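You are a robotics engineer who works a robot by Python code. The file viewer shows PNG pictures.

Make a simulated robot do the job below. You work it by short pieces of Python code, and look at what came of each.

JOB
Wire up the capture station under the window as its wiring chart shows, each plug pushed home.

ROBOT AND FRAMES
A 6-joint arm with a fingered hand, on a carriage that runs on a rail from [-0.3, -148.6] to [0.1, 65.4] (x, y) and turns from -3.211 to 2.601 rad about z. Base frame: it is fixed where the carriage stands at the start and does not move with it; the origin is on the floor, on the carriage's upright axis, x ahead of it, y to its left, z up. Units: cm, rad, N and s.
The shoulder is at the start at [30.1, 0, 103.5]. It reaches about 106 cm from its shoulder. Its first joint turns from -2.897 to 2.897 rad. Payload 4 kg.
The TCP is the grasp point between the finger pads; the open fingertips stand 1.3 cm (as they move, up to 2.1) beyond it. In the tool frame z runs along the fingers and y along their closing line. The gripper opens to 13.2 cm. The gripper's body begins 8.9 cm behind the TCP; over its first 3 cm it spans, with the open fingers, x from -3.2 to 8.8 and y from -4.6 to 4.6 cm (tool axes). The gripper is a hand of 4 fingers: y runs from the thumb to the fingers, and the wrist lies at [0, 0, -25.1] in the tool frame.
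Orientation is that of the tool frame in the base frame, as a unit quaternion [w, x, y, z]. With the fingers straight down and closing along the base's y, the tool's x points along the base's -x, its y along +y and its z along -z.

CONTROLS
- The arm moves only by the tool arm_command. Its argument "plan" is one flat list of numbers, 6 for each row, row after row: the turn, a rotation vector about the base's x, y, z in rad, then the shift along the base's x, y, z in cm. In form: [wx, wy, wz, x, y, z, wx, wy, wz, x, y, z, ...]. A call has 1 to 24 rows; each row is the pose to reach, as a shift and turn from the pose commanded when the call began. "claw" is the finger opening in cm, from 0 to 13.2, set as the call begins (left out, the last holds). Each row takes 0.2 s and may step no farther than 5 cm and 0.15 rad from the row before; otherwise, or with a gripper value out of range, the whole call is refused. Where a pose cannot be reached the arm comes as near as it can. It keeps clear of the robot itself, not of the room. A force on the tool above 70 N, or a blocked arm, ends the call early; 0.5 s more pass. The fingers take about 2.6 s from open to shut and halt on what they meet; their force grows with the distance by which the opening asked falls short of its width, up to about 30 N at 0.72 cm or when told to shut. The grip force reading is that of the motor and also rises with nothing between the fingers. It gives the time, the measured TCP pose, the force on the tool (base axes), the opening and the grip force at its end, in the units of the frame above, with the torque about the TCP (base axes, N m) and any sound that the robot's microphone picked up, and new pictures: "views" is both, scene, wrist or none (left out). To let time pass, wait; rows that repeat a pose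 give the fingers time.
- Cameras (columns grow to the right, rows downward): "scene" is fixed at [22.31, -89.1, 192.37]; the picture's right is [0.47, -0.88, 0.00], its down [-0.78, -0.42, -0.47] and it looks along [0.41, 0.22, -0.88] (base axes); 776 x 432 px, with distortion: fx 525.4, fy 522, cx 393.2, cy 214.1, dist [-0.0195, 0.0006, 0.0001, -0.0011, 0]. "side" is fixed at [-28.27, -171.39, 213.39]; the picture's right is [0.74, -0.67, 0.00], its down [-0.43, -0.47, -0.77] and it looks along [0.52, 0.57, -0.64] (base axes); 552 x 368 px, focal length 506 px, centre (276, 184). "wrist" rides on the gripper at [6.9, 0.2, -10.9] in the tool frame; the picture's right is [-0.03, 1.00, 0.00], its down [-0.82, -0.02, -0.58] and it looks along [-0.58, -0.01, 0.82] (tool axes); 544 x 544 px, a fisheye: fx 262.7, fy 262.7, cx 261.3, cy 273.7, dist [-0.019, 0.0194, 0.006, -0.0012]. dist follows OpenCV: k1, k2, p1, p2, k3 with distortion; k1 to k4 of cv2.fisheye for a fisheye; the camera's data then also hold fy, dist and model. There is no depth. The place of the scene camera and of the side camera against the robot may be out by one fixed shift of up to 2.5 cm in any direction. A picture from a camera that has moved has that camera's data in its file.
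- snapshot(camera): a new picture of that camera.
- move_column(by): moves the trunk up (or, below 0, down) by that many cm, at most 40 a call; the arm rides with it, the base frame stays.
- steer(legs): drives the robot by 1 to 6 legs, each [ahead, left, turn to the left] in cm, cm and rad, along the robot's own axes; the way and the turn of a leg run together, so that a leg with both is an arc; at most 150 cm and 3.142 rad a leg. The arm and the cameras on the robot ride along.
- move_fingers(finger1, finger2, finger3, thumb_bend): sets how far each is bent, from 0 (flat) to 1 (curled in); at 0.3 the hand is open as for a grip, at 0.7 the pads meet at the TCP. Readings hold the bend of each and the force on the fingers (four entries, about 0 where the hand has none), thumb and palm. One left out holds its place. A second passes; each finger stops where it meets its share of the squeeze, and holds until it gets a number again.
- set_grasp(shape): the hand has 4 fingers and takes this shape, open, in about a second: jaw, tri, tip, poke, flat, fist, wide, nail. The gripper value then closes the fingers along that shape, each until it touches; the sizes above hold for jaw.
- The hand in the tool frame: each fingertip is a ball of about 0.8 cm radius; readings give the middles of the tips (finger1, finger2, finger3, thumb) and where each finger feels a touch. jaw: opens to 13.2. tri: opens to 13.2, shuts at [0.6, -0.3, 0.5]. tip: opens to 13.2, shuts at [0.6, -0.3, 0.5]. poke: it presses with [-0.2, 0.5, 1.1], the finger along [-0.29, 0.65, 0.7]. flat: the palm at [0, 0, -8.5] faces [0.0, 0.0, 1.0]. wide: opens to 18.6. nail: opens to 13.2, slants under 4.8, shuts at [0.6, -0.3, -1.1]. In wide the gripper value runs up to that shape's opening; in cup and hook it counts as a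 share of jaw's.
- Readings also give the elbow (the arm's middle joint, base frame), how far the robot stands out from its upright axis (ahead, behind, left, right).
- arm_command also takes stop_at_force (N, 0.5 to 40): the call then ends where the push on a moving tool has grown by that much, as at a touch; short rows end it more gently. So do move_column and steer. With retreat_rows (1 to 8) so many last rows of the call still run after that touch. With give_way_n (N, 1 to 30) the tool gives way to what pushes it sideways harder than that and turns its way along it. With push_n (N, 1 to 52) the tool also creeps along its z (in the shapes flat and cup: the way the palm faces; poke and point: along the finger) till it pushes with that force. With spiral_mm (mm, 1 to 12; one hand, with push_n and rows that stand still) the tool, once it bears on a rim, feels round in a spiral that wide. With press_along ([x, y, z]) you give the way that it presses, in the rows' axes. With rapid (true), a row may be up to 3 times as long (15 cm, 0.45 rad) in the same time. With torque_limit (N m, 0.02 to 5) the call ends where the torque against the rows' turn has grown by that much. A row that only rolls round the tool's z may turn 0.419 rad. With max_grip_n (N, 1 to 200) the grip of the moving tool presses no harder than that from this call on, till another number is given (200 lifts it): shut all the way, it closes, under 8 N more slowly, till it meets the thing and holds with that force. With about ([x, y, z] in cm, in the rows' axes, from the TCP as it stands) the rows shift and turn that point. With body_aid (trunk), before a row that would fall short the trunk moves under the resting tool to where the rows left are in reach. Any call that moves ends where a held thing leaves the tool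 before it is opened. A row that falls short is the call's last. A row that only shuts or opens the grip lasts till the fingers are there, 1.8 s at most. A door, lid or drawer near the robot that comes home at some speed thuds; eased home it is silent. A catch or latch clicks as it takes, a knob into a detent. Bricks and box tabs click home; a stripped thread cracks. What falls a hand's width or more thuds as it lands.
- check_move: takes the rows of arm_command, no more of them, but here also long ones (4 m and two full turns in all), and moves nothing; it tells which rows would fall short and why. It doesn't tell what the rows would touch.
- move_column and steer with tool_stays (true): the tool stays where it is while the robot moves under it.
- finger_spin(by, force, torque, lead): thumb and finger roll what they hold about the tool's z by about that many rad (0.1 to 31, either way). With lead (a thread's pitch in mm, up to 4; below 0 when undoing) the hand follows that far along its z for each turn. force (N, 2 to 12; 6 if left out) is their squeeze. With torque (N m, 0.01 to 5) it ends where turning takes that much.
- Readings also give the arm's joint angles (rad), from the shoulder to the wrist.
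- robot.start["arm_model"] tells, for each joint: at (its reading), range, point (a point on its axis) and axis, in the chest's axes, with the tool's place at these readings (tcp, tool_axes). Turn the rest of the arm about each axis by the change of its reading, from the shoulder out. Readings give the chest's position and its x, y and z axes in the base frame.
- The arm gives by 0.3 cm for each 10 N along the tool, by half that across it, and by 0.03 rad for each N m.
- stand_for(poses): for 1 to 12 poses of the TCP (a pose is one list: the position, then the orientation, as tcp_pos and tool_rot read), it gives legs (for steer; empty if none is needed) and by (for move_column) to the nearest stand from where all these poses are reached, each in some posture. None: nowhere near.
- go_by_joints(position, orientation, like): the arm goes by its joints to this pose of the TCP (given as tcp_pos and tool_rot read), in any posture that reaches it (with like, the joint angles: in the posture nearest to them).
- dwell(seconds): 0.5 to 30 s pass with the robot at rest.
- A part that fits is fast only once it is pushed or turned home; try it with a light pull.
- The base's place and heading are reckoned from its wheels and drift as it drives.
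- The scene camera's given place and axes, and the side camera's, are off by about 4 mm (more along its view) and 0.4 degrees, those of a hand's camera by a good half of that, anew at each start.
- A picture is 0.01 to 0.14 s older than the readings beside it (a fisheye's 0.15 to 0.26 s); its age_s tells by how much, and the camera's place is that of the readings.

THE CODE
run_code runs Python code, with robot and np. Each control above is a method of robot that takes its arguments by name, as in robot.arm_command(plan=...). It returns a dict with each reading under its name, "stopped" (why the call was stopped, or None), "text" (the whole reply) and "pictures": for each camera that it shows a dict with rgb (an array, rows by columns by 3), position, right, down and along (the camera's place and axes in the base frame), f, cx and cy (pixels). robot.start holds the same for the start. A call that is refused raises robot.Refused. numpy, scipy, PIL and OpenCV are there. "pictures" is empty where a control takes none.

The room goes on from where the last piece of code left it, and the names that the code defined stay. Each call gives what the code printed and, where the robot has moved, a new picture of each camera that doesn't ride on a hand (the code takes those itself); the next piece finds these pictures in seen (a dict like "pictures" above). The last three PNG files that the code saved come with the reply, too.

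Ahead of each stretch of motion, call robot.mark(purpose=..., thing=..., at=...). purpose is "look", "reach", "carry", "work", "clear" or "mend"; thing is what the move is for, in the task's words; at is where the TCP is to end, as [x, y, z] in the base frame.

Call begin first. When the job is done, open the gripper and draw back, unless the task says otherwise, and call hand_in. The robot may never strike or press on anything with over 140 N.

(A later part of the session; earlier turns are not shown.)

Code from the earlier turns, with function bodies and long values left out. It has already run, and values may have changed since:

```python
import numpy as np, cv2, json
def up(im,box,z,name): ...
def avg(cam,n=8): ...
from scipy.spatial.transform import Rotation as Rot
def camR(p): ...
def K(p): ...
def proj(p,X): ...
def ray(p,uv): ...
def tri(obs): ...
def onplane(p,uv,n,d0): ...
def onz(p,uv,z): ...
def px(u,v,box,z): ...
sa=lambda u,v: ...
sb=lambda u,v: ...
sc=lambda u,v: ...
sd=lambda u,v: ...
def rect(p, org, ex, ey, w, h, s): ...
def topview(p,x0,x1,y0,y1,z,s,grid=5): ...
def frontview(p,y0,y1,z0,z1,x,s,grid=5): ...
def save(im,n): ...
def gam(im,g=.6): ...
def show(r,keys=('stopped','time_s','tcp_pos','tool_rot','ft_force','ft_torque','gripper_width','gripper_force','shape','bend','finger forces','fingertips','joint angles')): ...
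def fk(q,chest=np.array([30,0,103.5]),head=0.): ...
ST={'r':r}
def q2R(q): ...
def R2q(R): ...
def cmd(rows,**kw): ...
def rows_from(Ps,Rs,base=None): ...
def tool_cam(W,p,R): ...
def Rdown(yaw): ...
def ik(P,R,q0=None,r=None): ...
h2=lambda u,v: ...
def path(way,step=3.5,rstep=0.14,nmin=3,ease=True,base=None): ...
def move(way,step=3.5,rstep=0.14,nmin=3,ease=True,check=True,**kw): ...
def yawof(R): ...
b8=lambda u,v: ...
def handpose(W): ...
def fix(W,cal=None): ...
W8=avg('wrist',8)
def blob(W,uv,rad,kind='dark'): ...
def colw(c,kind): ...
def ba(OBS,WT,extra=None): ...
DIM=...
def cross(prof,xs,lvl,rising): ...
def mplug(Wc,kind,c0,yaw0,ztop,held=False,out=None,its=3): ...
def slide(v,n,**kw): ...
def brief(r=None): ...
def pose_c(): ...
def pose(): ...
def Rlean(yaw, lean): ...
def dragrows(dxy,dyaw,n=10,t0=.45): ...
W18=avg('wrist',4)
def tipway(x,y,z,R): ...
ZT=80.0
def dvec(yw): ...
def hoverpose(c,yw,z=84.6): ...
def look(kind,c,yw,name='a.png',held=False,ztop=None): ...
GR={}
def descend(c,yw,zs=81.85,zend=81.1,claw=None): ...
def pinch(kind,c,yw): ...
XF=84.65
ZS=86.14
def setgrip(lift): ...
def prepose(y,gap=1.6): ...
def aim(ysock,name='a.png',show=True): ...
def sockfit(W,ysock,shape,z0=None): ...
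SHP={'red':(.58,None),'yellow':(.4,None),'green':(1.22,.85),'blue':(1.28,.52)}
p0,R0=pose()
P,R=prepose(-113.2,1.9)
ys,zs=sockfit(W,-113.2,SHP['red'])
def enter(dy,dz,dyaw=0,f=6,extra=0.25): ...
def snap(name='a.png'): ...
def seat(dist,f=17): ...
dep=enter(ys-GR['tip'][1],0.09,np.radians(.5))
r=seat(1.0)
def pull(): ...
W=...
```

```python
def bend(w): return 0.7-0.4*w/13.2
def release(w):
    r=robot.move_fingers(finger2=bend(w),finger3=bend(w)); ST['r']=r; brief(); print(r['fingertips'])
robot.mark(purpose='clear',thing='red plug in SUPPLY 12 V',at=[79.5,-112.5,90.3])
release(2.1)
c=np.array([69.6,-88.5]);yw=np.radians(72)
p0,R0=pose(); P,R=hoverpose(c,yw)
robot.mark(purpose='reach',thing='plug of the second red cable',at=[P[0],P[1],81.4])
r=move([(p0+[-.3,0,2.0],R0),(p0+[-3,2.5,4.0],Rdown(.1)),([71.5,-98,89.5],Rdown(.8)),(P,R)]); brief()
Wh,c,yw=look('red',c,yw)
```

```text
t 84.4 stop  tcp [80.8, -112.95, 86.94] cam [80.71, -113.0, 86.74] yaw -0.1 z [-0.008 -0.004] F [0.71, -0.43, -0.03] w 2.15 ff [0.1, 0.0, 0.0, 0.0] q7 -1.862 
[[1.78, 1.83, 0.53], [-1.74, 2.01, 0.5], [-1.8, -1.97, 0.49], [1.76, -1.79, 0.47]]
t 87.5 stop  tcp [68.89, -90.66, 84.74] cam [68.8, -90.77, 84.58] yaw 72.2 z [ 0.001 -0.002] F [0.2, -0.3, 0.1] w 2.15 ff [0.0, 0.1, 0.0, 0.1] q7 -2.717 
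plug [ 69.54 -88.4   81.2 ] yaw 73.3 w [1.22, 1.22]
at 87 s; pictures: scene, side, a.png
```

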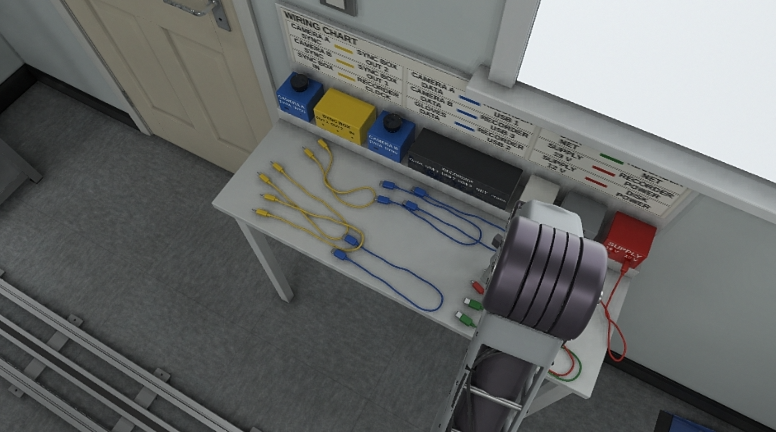

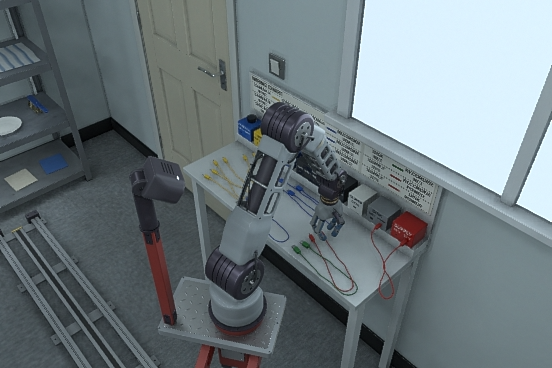

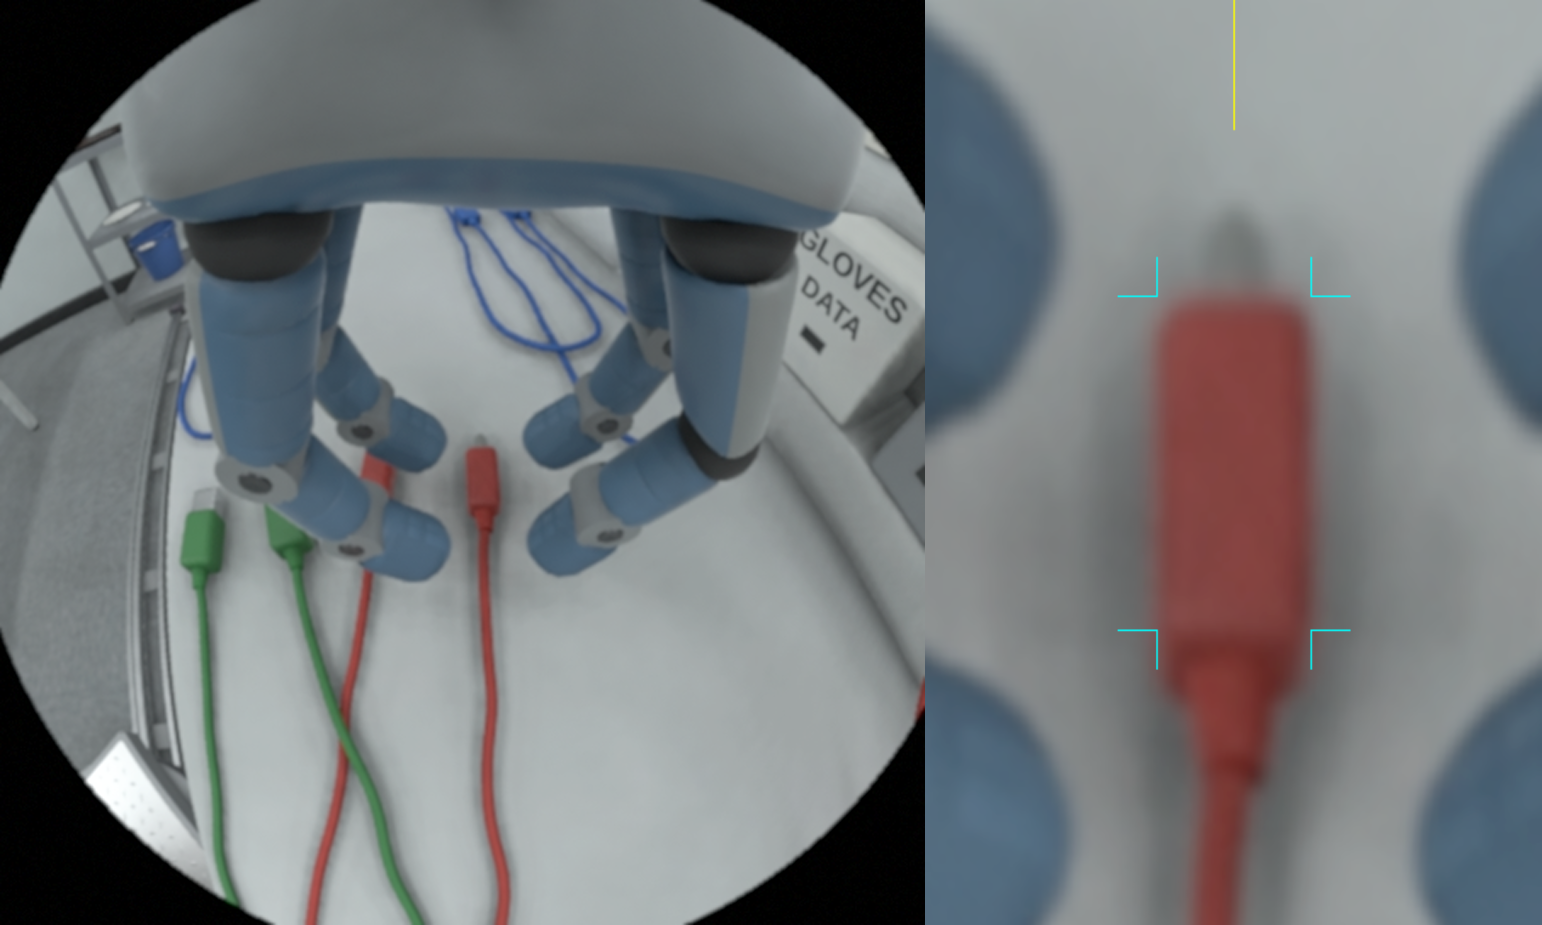

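```python
_avg=avg
def avg(cam,n=8):
    p=_avg(cam,n)
    if cam=='wrist':
        hp,_=handpose(p); p['position']=np.array(p['position'])+(np.array(ST['r']['tcp_pos'])-hp)/2
    return p
def pinch(kind,c,yw):
    Wa=avg('wrist',5); out=[]; zt=DIM[kind]['H']+ZT
    ha,Ra=handpose(Wa); ca,ya,_=mplug(fix(Wa),kind,c,yw,zt,out=out)
    r=robot.move_fingers(finger2=0.85,finger3=0.85); ST['r']=r; brief(); print(r['fingertips'],r.get('touch'))
    Wb=avg('wrist',5); hb,Rb=handpose(Wb)
    cb,yb,ws=mplug(fix(Wb),kind,ca,ya,zt+hb[2]-ha[2],held=True,out=out)
    ta=Ra.inv().apply(ca-ha); tb=Rb.inv().apply(cb-hb)
    print('before',ta.round(2),'dyaw %.1f'%np.degrees(ya-yawof(Ra)),'after',tb.round(2),'dyaw %.1f'%np.degrees(yb-yawof(Rb)),[float(x) for x in ws])
    GR.update(kind=kind,zpick=(ha[2]+hb[2])/2,Wa=Wa,Wb=Wb,lift=(ta[0]-tb[0])/.95); print('zpick %.2f lift %.2f'%(GR['zpick'],GR['lift']))
    setgrip(GR['lift']); save(np.hstack(out),'c.png')
    return r['finger forces'][1]>6 and r['finger forces'][2]>6 and -.05<GR['lift']<.3
c=c+(np.array(ST['r']['tcp_pos'])-handpose(Wh)[0])/2
r=descend(c,yw); ok=pinch('red',c,yw)
if ok:
    p0,R0=pose(); P,R=prepose(-108.85,1.9)
    robot.mark(purpose='carry',thing='red plug to SUPPLY 19 V',at=[P[0]+2.8,P[1],P[2]])
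    r=move([(p0+[.3,-.3,3],R0),([71.5,-97,89.0],Rdown(.9)),([74.5,-106,90.3],Rdown(.3)),([77,-108.7,89],Rdown(.03)),(P,R)],rstep=.12); brief()
    W=aim(-108.85); ys,zs=sockfit(W,-108.85,SHP['red'])
```

```text
t 90.7 stop stopped in row 13: the force on the tool changed by as much  tcp [68.99, -90.55, 81.46] cam [69.13, -90.47, 81.44] yaw 73.2 z [0.004 0.001] F [0.7, 0.6, 2.5] w 2.15 ff [0.1, 0.0, 2.1, 0.1] q7 -2.735 
touch [None, None, [-1.81, -1.92, 1.47], None]
t 91.7 stop  tcp [68.96, -90.54, 81.41] cam [69.1, -90.46, 81.38] yaw 73.2 z [ 0.001 -0.002] F [0.43, 0.01, 0.59] w 2.17 ff [0.5, 10.4, 10.2, 0.1] q7 -2.735 
[[1.78, 1.83, 0.53], [-1.75, 0.86, 0.06], [-1.72, -1.52, 0.38], [1.76, -1.79, 0.47]] [[1.98, 1.64, 1.41], [-1.75, 0.32, 0.14], [-1.9, -0.98, 0.39], None]
before [-2.3   0.01  0.26] dyaw -0.2 after [-2.44 -0.39  0.26] dyaw -1.3 [1.23, 1.32]
zpick 81.42 lift 0.15
grip [-2.27 -0.37  0.08] zaxis 0.67 dyaw -1.4
t 95.0 stop  tcp [78.17, -108.49, 86.77] cam [78.23, -108.51, 86.89] yaw 1.5 z [0.002 0.002] F [-0.5, -0.3, -0.7] w 2.17 ff [0.0, 10.1, 10.2, 0.0] q7 -1.838 
in tool [-2.29 -0.38  0.08] was [-2.27 -0.37  0.08] plug yaw -0.1 [1.2, 1.28]
tip [  82.7  -108.81   86.15] hand [  78.2  -108.5    86.83] [  78.2  -108.5    86.83]
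socket y -108.89 z(on XF) 86.18 score 386
at 95 s; pictures: scene, side, c.png, a.png, b.png
```

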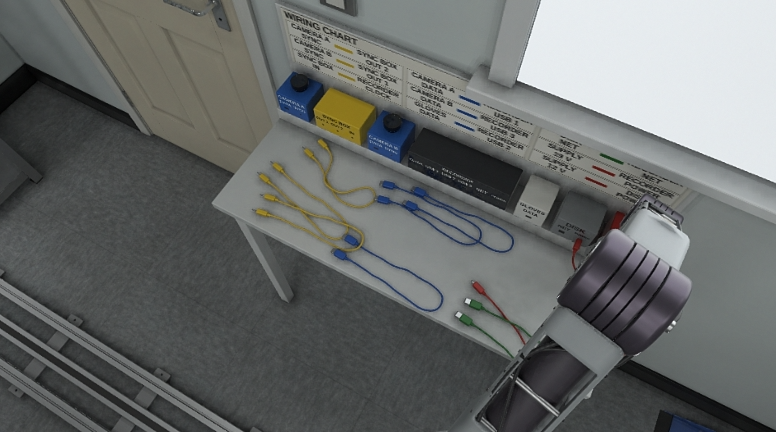

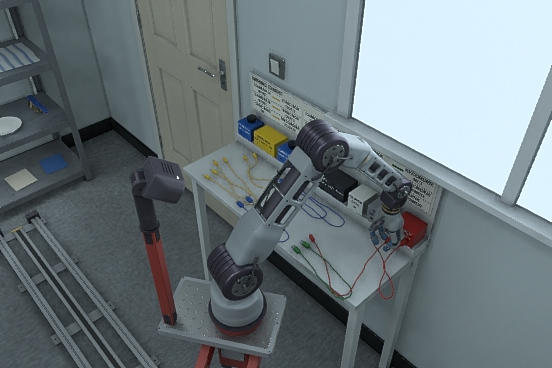

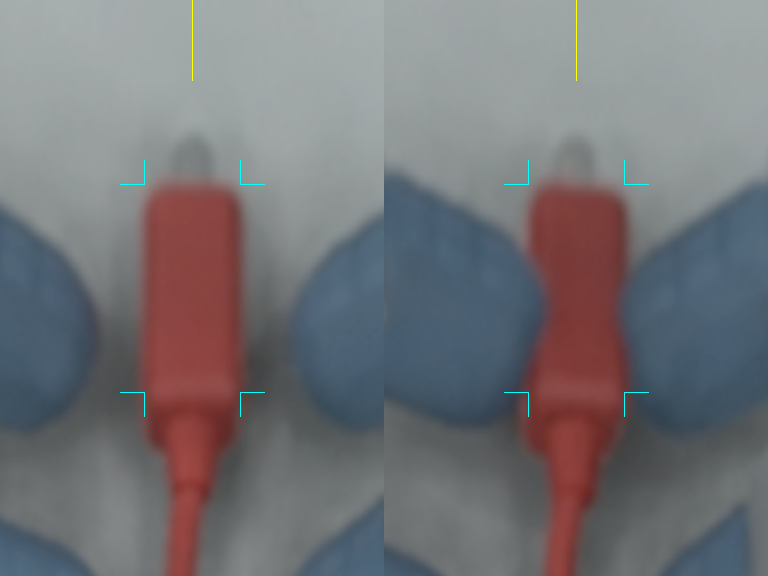

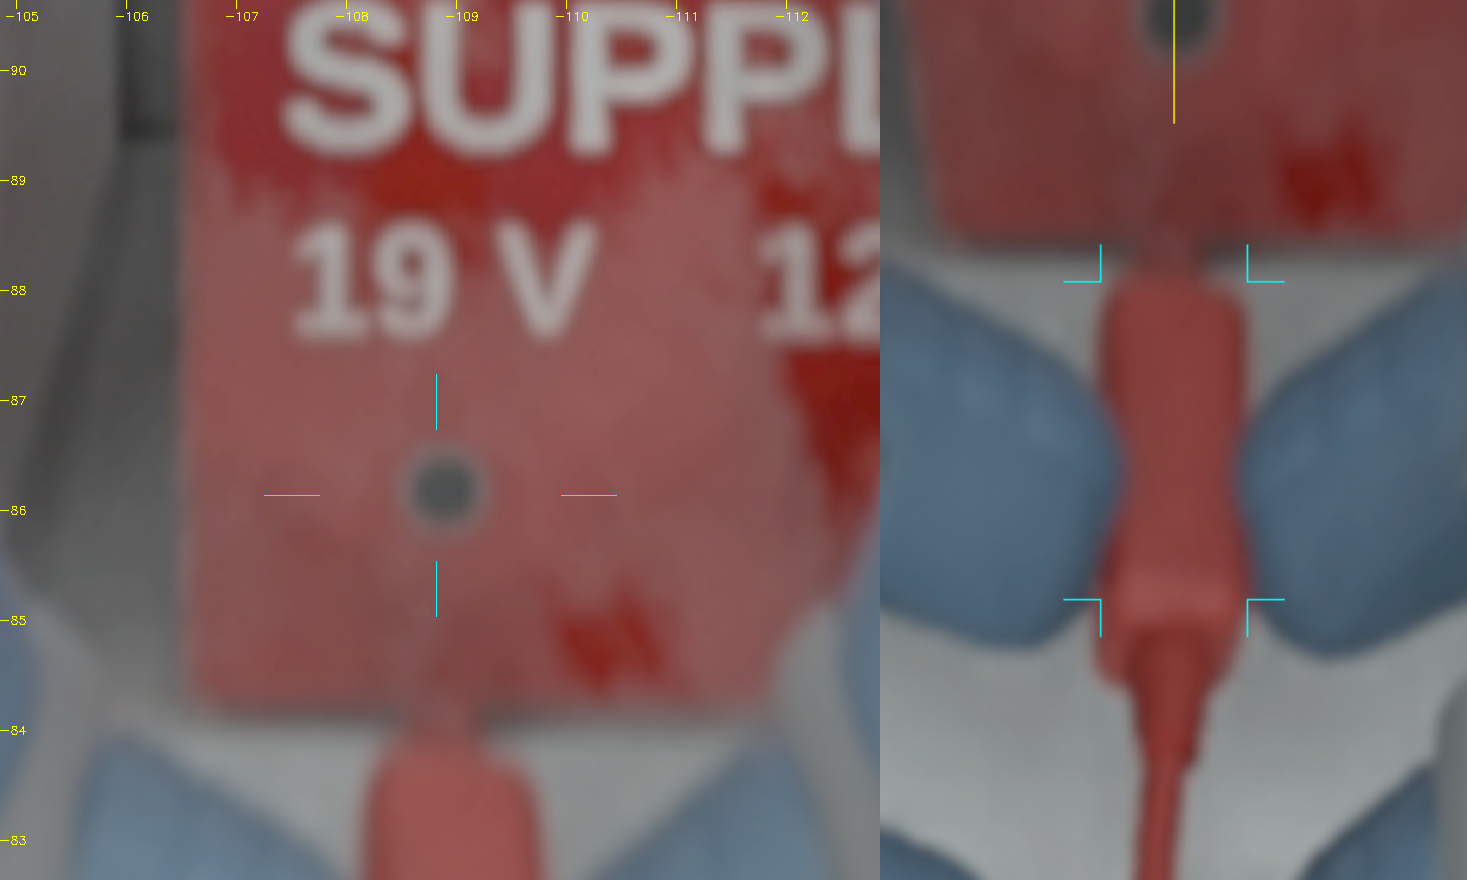

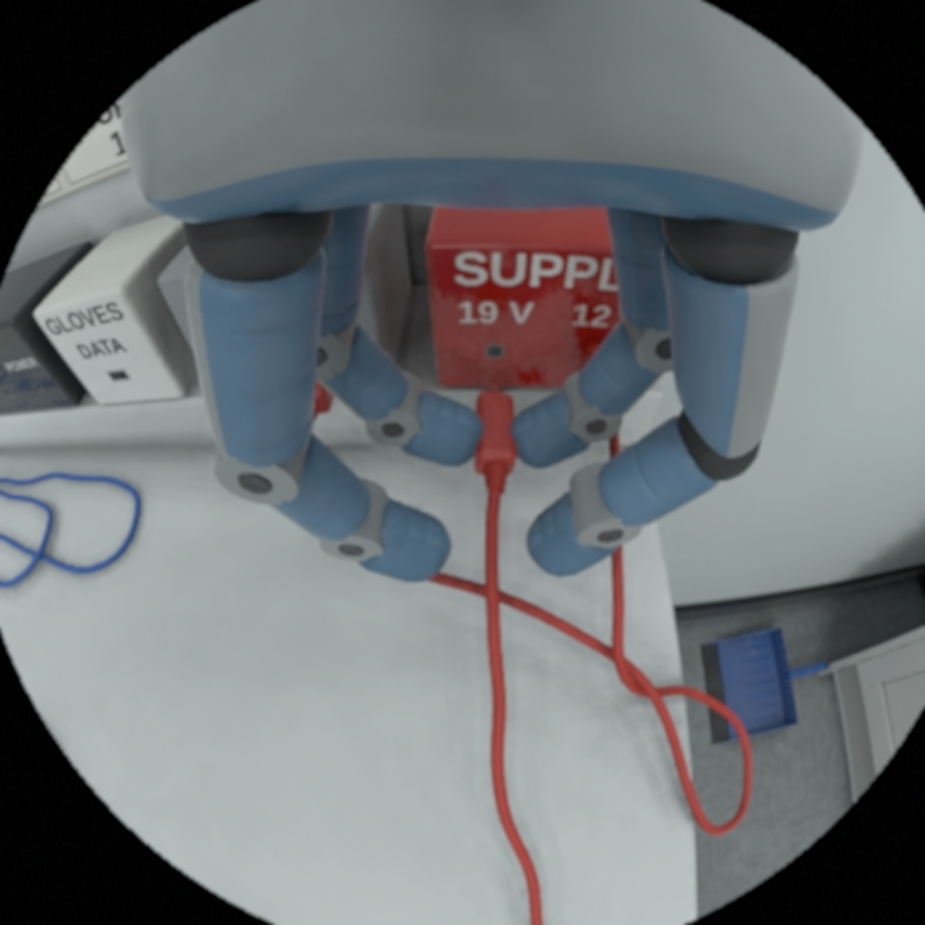

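```python
def plugin(dy,dz,dyaw=0,mindep=.2,over=.45):
    dep=enter(dy,dz,dyaw); W=snap('a.png'); pin=DIM[GR['kind']]['pin']
    if ST['r'].get('heard'): print('snapped on entry')
    elif dep<mindep: return False
    else:
        r=seat(max(.3,pin-dep)+over); W=snap('b.png')
        if not r.get('heard'): return False
    f=pull(); return f>1.0
robot.mark(purpose='work',thing='red plug into SUPPLY 19 V',at=[80.95,-108.6,86.85])
ok=plugin(ys-GR['tip'][1],0.02); print(ok)
```

```text
t 97.9 stop stopped in row 12: the force on the tool changed by as much  tcp [80.41, -108.53, 86.8] cam [80.58, -108.57, 86.77] yaw 1.5 z [0.002 0.002] F [-1.3, -0.1, -1.2] w 2.17 ff [0.0, 10.1, 10.5, 0.0] q7 -1.831 
gap was 1.95 depth 0.34 of 0.90
t 100.6 stop  tcp [80.99, -108.64, 86.78] cam [81.06, -108.6, 86.75] yaw 1.6 z [-0.004  0.002] F [-9.7, -0.4, 1.6] w 2.17 ff [0.0, 10.6, 10.5, 0.0] q7 -1.826 HEARD snap
depth 0.87 [-9.7, -0.4, 1.6]
t 101.4 stop  tcp [80.89, -108.66, 86.94] cam [80.99, -108.72, 86.79] yaw 1.6 z [0.002 0.   ] F [2.8, -1.54, -1.96] w 2.17 ff [0.1, 9.2, 10.8, 0.0] q7 -1.827 
True
at 101 s; pictures: scene, side, a.png, b.png
```

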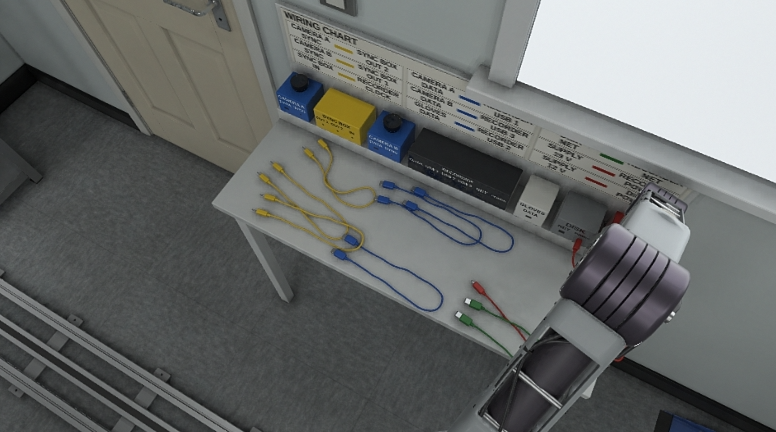

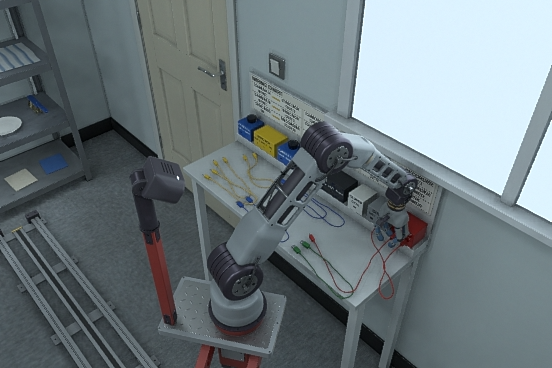

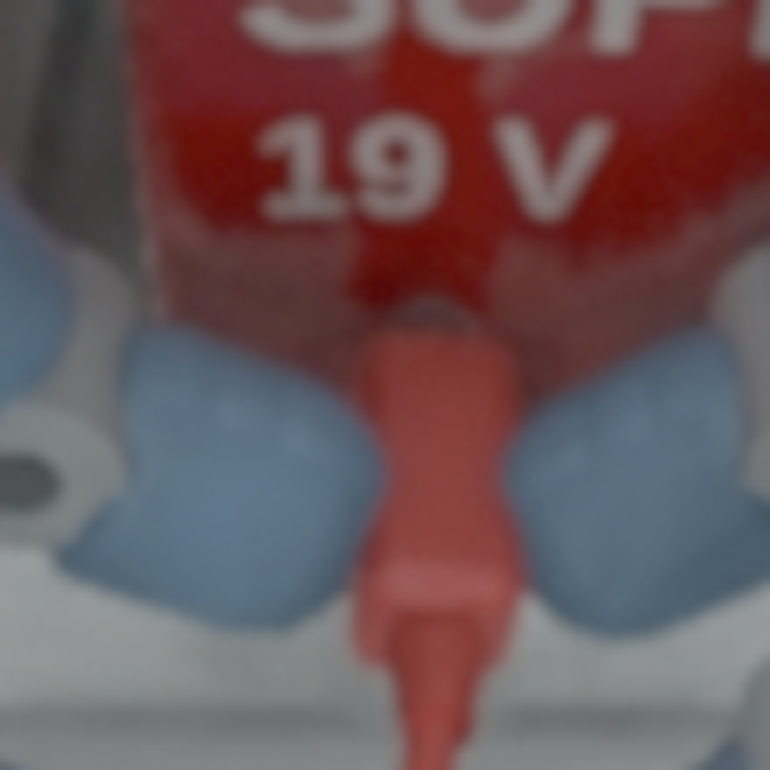

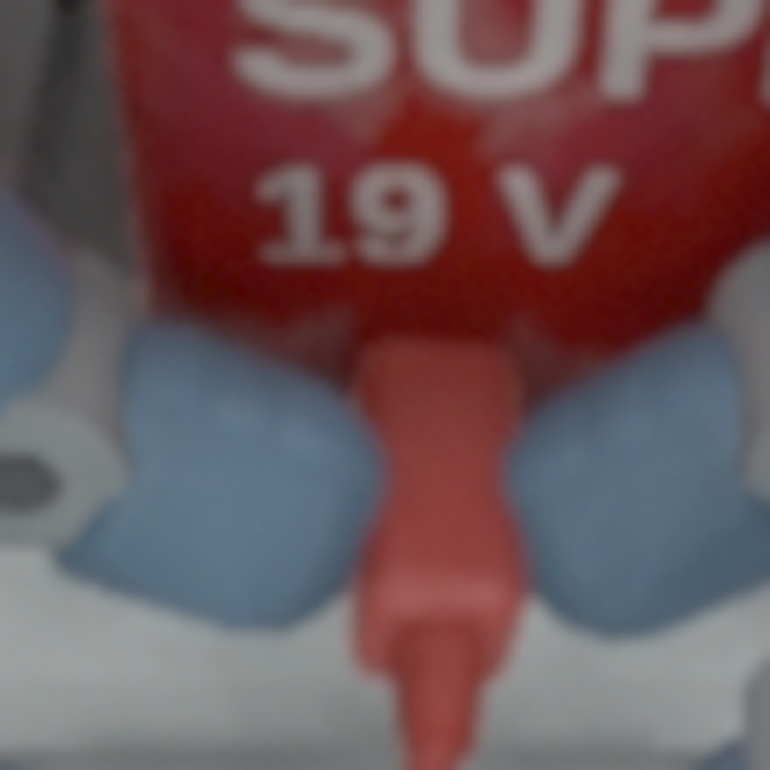

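```python
robot.mark(purpose='clear',thing='red plug in SUPPLY 19 V',at=[79.5,-108,90.3])
release(1.95)
c=np.array([65.66,-87.0]);yw=np.radians(68)
p0,R0=pose(); P,R=hoverpose(c,yw)
robot.mark(purpose='reach',thing='other plug of the second red cable',at=[P[0],P[1],81.4])
r=move([(p0+[-.3,0,2.0],R0),(p0+[-3,2.5,4.0],Rdown(.1)),([69,-96,89.5],Rdown(.8)),(P,R)]); brief()
Wh,c,yw=look('red',c,yw)
```

```text
t 102.5 stop  tcp [80.75, -108.62, 86.92] cam [80.89, -108.54, 86.88] yaw 1.7 z [0.002 0.   ] F [0.88, -0.46, -0.58] w 2.17 ff [0.0, 0.0, 0.3, 0.1] q7 -1.829 
[[1.78, 1.83, 0.53], [-1.78, 1.95, 0.52], [-1.81, -1.79, 0.56], [1.76, -1.79, 0.47]]
t 105.6 stop  tcp [64.87, -89.27, 84.45] cam [64.75, -89.15, 84.52] yaw 67.8 z [ 0.004 -0.002] F [0.7, 1.0, -0.7] w 2.17 ff [0.0, 0.0, 0.0, 0.0] q7 -2.59 
plug [ 65.54 -86.72  81.2 ] yaw 69.4 w [1.22, 1.22]
at 106 s; pictures: scene, side, a.png
```

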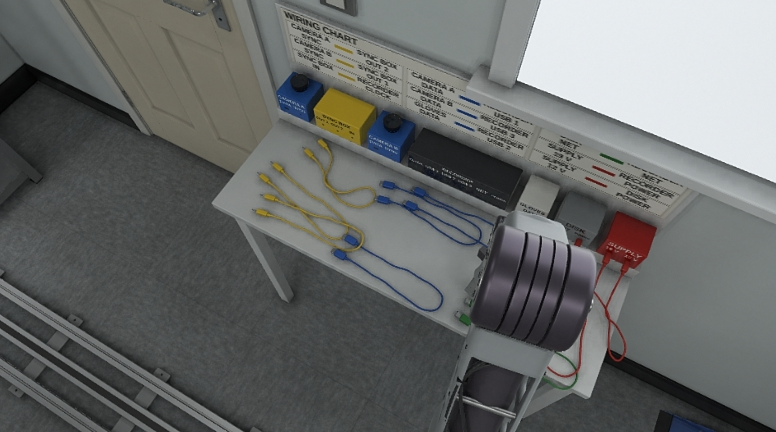

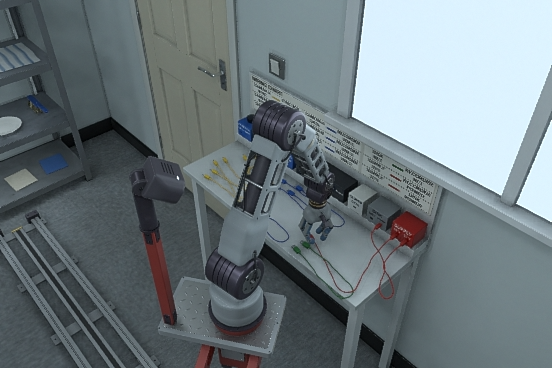

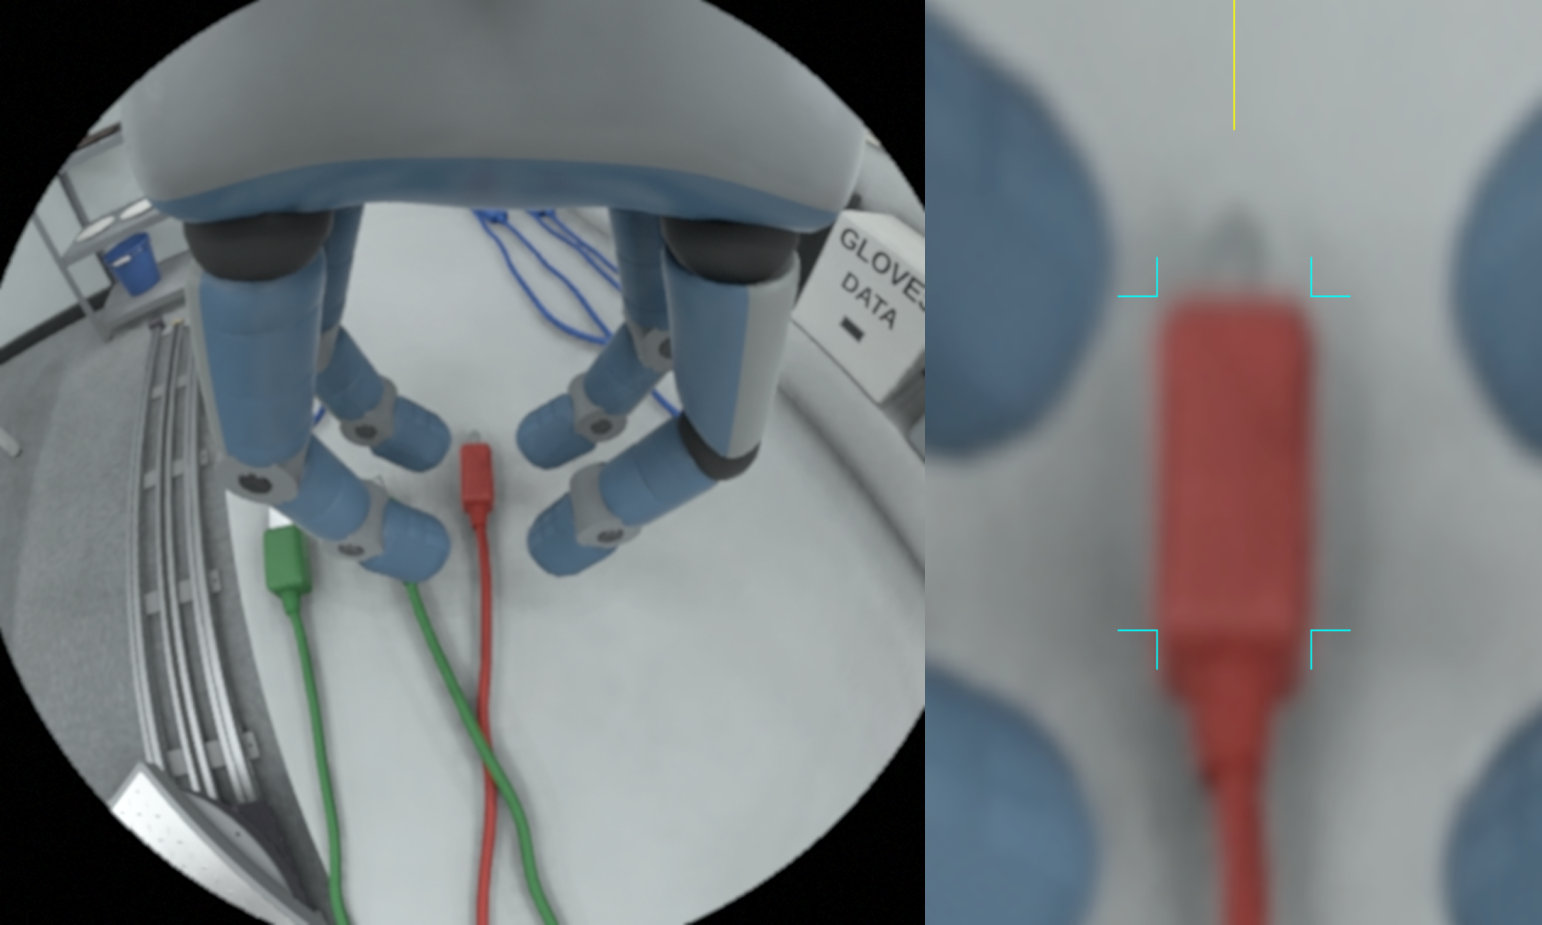

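```python
def unload():
    r=ST['r']; f=max(r['finger forces'][:4])
    if f>0.8:
        r=cmd([[0,0,0,0,0,min(.12,.035*f+.02)]]); brief()
r=robot.move_fingers(finger1=bend(0.1),thumb_bend=bend(0.1)); ST['r']=r; print(r['fingertips'])
r=descend(c,yw); unload(); ok=pinch('red',c,yw)
for W,uv in[(W18,(917,730)),(W18,(1008,697)),(W8,(968,637)),(W8,(1024,630))]:
    print(onplane(fix(W),h2(*uv),[1,0,0],XF).round(2))
if ok:
    p0,R0=pose(); P,R=prepose(-82.3,1.9)
    robot.mark(purpose='carry',thing='red plug to RECORDER POWER',at=[P[0]+2.8,P[1],P[2]])
    r=move([(p0+[.6,.6,2.5],R0),([72,-84,86.3],Rdown(.5)),(P,R)],rstep=.12); brief()
    W=aim(-82.3); ys,zs=sockfit(W,-82.3,SHP['red'])
```

```text
[[1.79, 0.96, 0.45], [-1.83, 1.78, 0.5], [-1.81, -1.79, 0.56], [1.79, -0.81, 0.52]]
t 109.5 stop stopped in row 13: the force on the tool changed by as much  tcp [64.83, -88.74, 81.57] cam [64.78, -88.73, 81.45] yaw 69.1 z [-0.003  0.005] F [-0.5, 0.4, 0.1] w 0.42 ff [0.2, 0.1, 0.0, 0.0] q7 -2.628 
touch None
t 110.7 stop  tcp [64.83, -88.74, 81.54] cam [64.77, -88.74, 81.44] yaw 69.1 z [-0.005  0.004] F [0.09, 0.06, -0.18] w 0.3 ff [0.0, 9.5, 9.4, 0.0] q7 -2.625 
[[1.76, 0.89, 0.49], [-1.82, 1.33, 0.37], [-1.71, -1.09, 0.35], [1.79, -0.81, 0.52]] [None, [-1.86, 0.73, 0.24], [-1.83, -0.63, 0.32], None]
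before [-2.28 -0.22  0.32] dyaw -0.6 after [-2.55  0.08  0.32] dyaw 1.2 [1.22, 1.28]
zpick 81.50 lift 0.28
grip [-2.27  0.09  0.03] zaxis 0.62 dyaw 1.2
[[ 84.65 -82.49  86.19]]
[[ 84.65 -78.43  86.31]]
[[ 84.65 -82.12  86.24]]
[[ 84.65 -77.67  86.4 ]]
t 114.0 stop  tcp [78.1, -82.25, 86.74] cam [78.22, -82.33, 86.74] yaw -0.8 z [-0.006 -0.006] F [-1.0, -0.4, -0.5] w 0.37 ff [0.1, 9.7, 9.5, 0.0] q7 -1.307 
in tool [-2.24  0.07  0.01] was [-2.27  0.09  0.03] plug yaw -0.4 [1.2, 1.24]
tip [ 82.6  -82.32  86.15] hand [ 78.16 -82.32  86.76] [ 78.15 -82.32  86.76]
socket y -82.30 z(on XF) 86.24 score 216
at 116 s; pictures: scene, side, c.png, a.png, b.png
```

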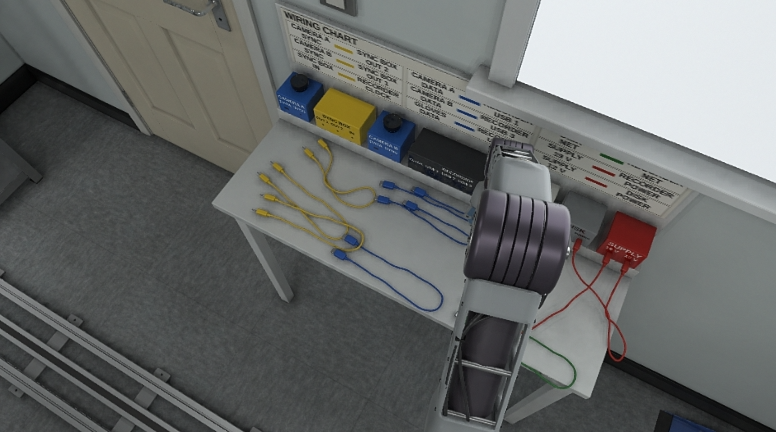

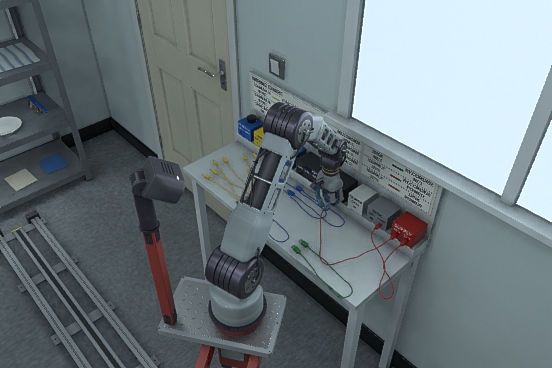

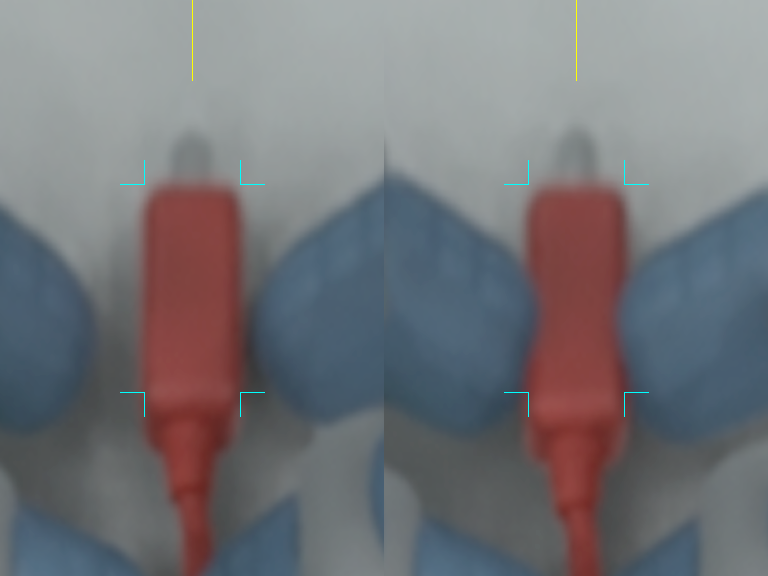

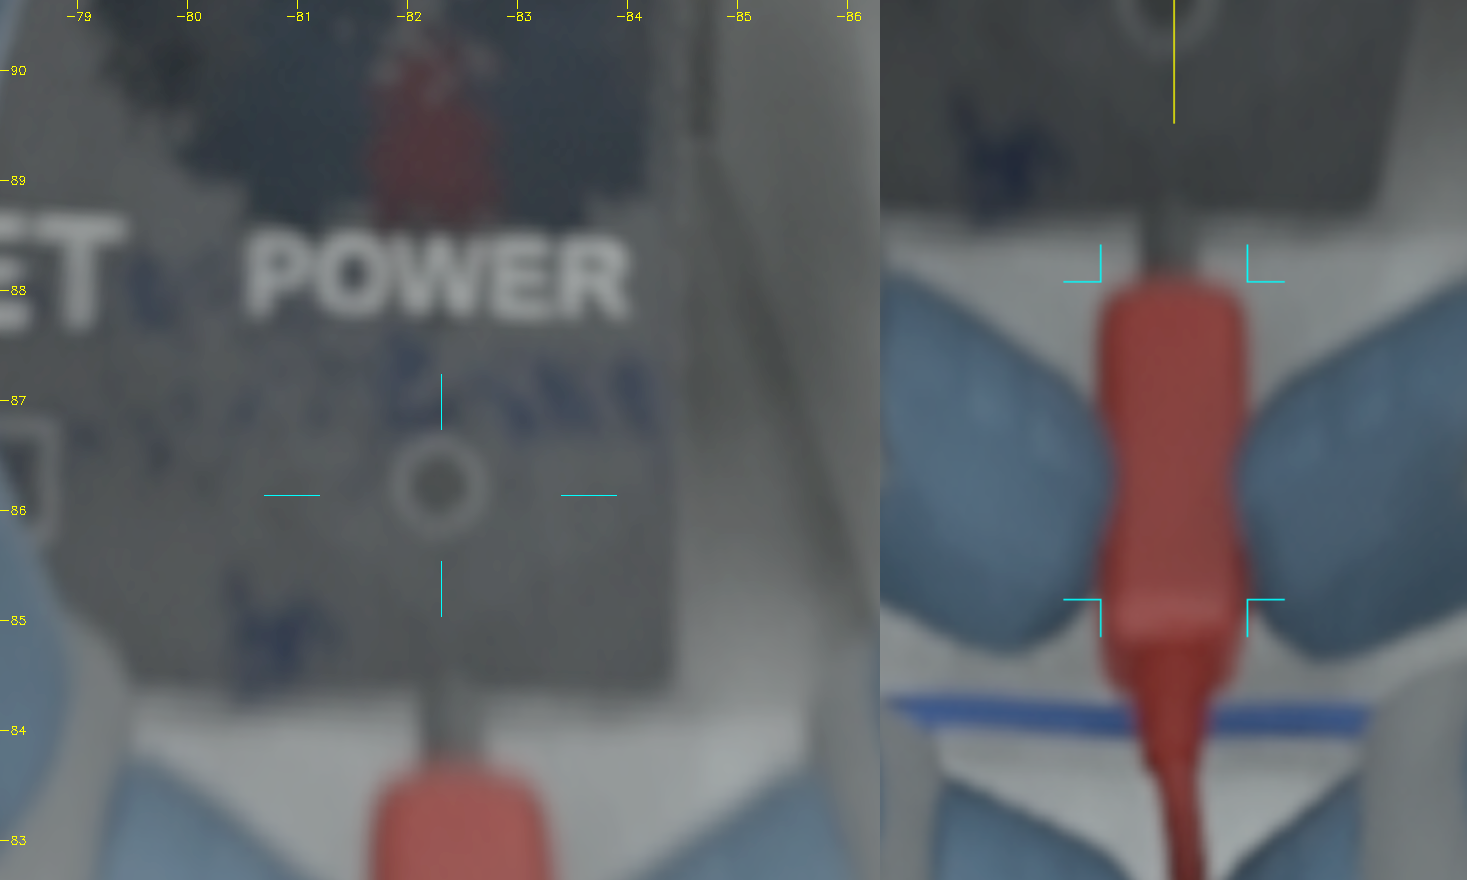

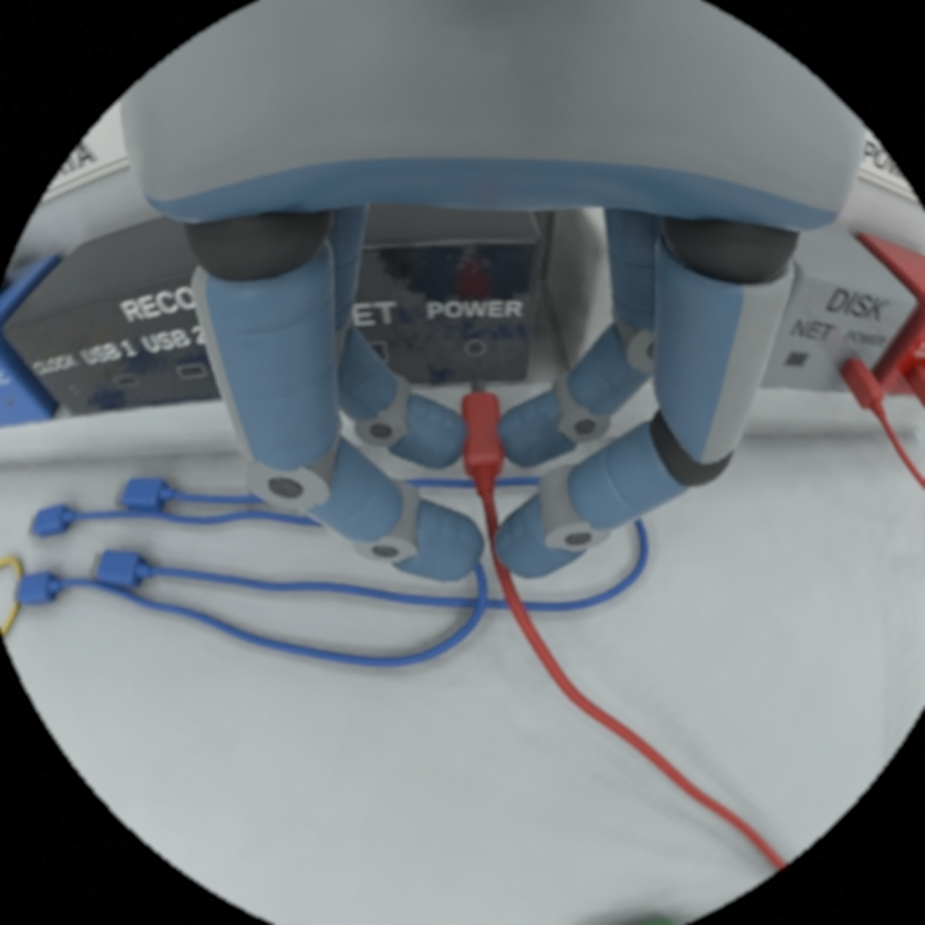

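```python
robot.mark(purpose='work',thing='red plug into RECORDER POWER',at=[80.95,-82.3,86.85])
dep=enter(ys-GR['tip'][1],-0.02); W=snap('a.png')
if dep>0.2:
    r=slide([max(.3,.9-dep)+.45,0,.12],10,stop_at_force=17); brief(); W=snap('b.png')
    if r.get('heard'): print(pull())
```

```text
t 118.8 stop stopped in row 13: the force on the tool changed by as much  tcp [80.53, -82.24, 86.74] cam [80.6, -82.4, 86.62] yaw -1.3 z [-0.008 -0.006] F [-1.4, 0.3, -0.3] w 0.34 ff [0.0, 10.3, 9.5, 0.1] q7 -1.311 
gap was 2.05 depth 0.36 of 0.90
t 121.1 stop  tcp [81.19, -82.24, 86.96] cam [81.27, -82.39, 86.78] yaw -1.3 z [-0.01  -0.004] F [-12.5, 1.9, 0.0] w 0.34 ff [0.1, 10.6, 9.5, 0.0] q7 -1.316 HEARD snap
t 122.0 stop  tcp [80.99, -82.39, 86.78] cam [81.1, -82.29, 86.74] yaw -1.4 z [-0.002 -0.002] F [6.73, 0.71, -1.44] w 0.33 ff [0.0, 9.9, 9.8, 0.0] q7 -1.311 
6.73
at 122 s; pictures: scene, side, a.png, b.png
```

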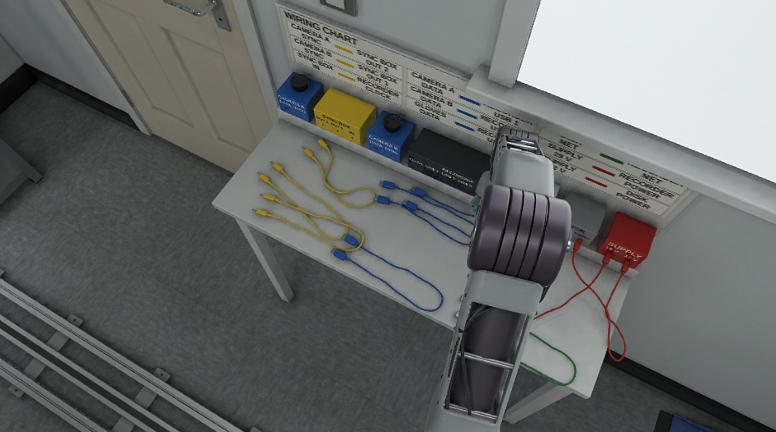

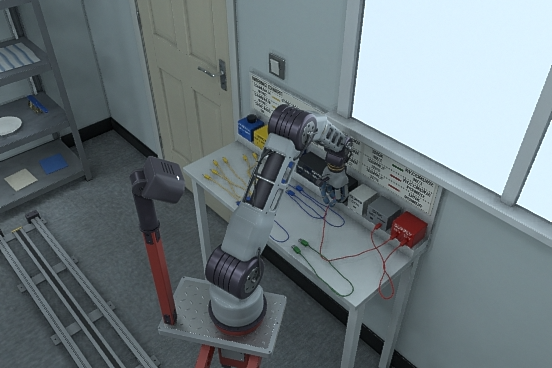

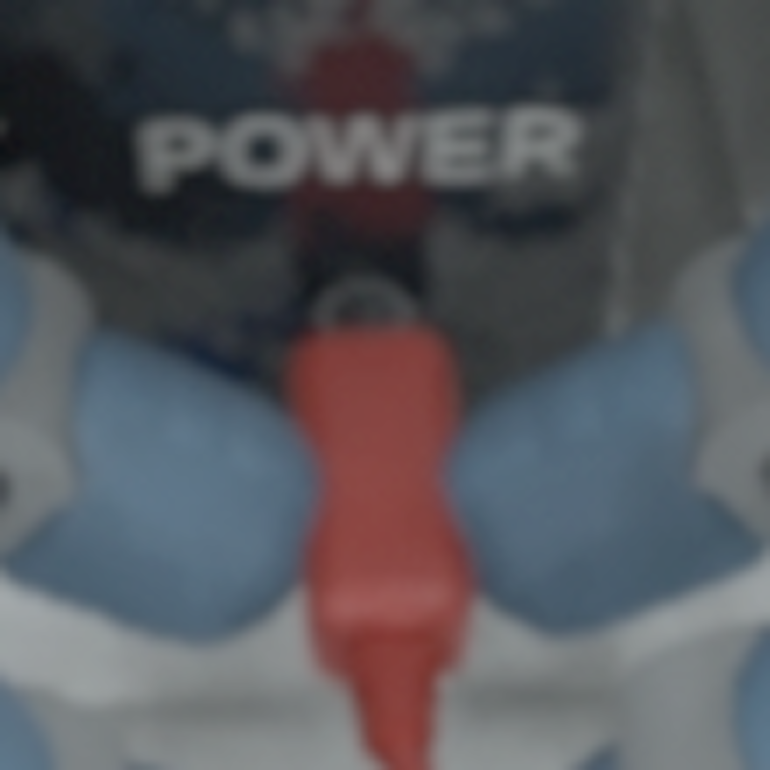

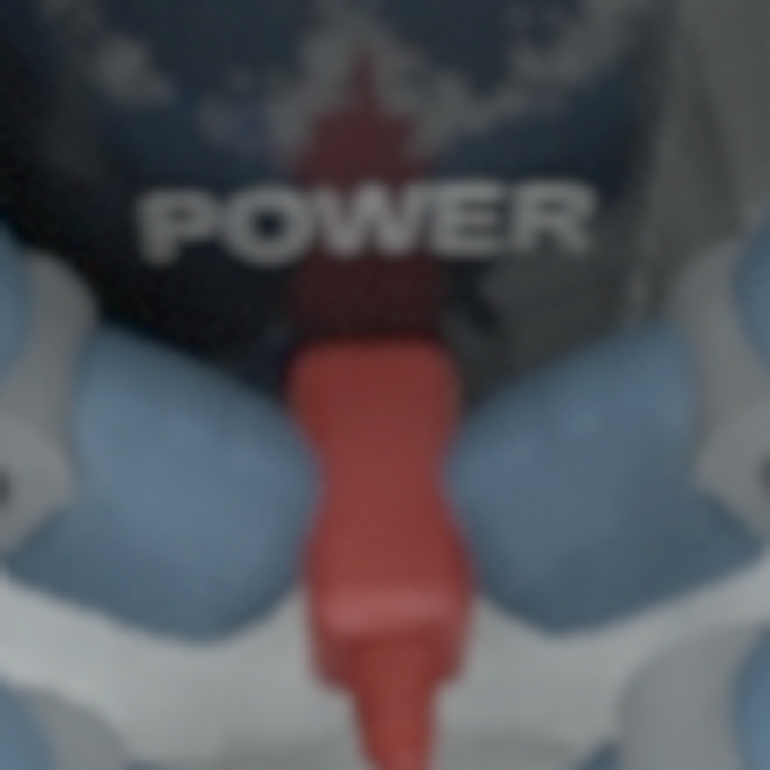

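```python
def pull():
    fx=ST['r']['ft_force'][0]; d=-(max(0,-fx)+2.5)/22.
    r=cmd([[0,0,0,d*.5,0,0]]+[[0,0,0,d,0,0]]*3); brief(); f=r['mean force'][0]
    if f<1.0:
        r=cmd([[0,0,0,-(2.5-f)/24.,0,0]]*3); brief(); f=r['mean force'][0]
    return f
def release(w,wr=None):
    kw={} if wr is None else dict(finger1=bend(wr),thumb_bend=bend(wr))
    r=robot.move_fingers(finger2=bend(w),finger3=bend(w),**kw); ST['r']=r; brief(); print(r['fingertips'])
robot.mark(purpose='clear',thing='red plug in RECORDER POWER',at=[79.5,-82.3,90.3])
release(2.2,1.6)
S=_avg('side',4); save(topview(S,52,90,-122,-74,83.0,25),'b.png')
c=np.array([61.7,-87.9]);yw=np.radians(86)
p0,R0=pose(); P,R=hoverpose(c,yw)
robot.mark(purpose='reach',thing='green cable plug',at=[P[0],P[1],81.4])
r=move([(p0+[-.3,0,2.0],R0),(p0+[-3,-.5,4.0],Rdown(.15)),([67,-88,89.5],Rdown(1.0)),(P,R)]); brief()
Wh,c,yw=look('green',c,np.radians(90))
```

```text
t 123.1 stop  tcp [80.7, -82.22, 86.81] cam [80.97, -82.38, 86.84] yaw -1.4 z [-0.004 -0.004] F [1.33, 0.12, -0.58] w 1.75 ff [0.1, 0.0, 0.0, 0.0] q7 -1.311 
[[1.86, 1.62, 0.55], [-1.84, 2.0, 0.52], [-1.83, -2.01, 0.38], [1.73, -1.56, 0.57]]
t 126.1 stop  tcp [61.36, -90.23, 84.61] cam [61.4, -90.22, 84.56] yaw 86.0 z [0.002 0.004] F [-0.5, -0.6, -0.8] w 1.75 ff [0.0, 0.0, 0.0, 0.1] q7 -2.939 
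plug [ 61.59 -87.16  81.3 ] yaw 96.1 w [1.51, 1.56]
at 126 s; pictures: scene, side, b.png, a.png
```

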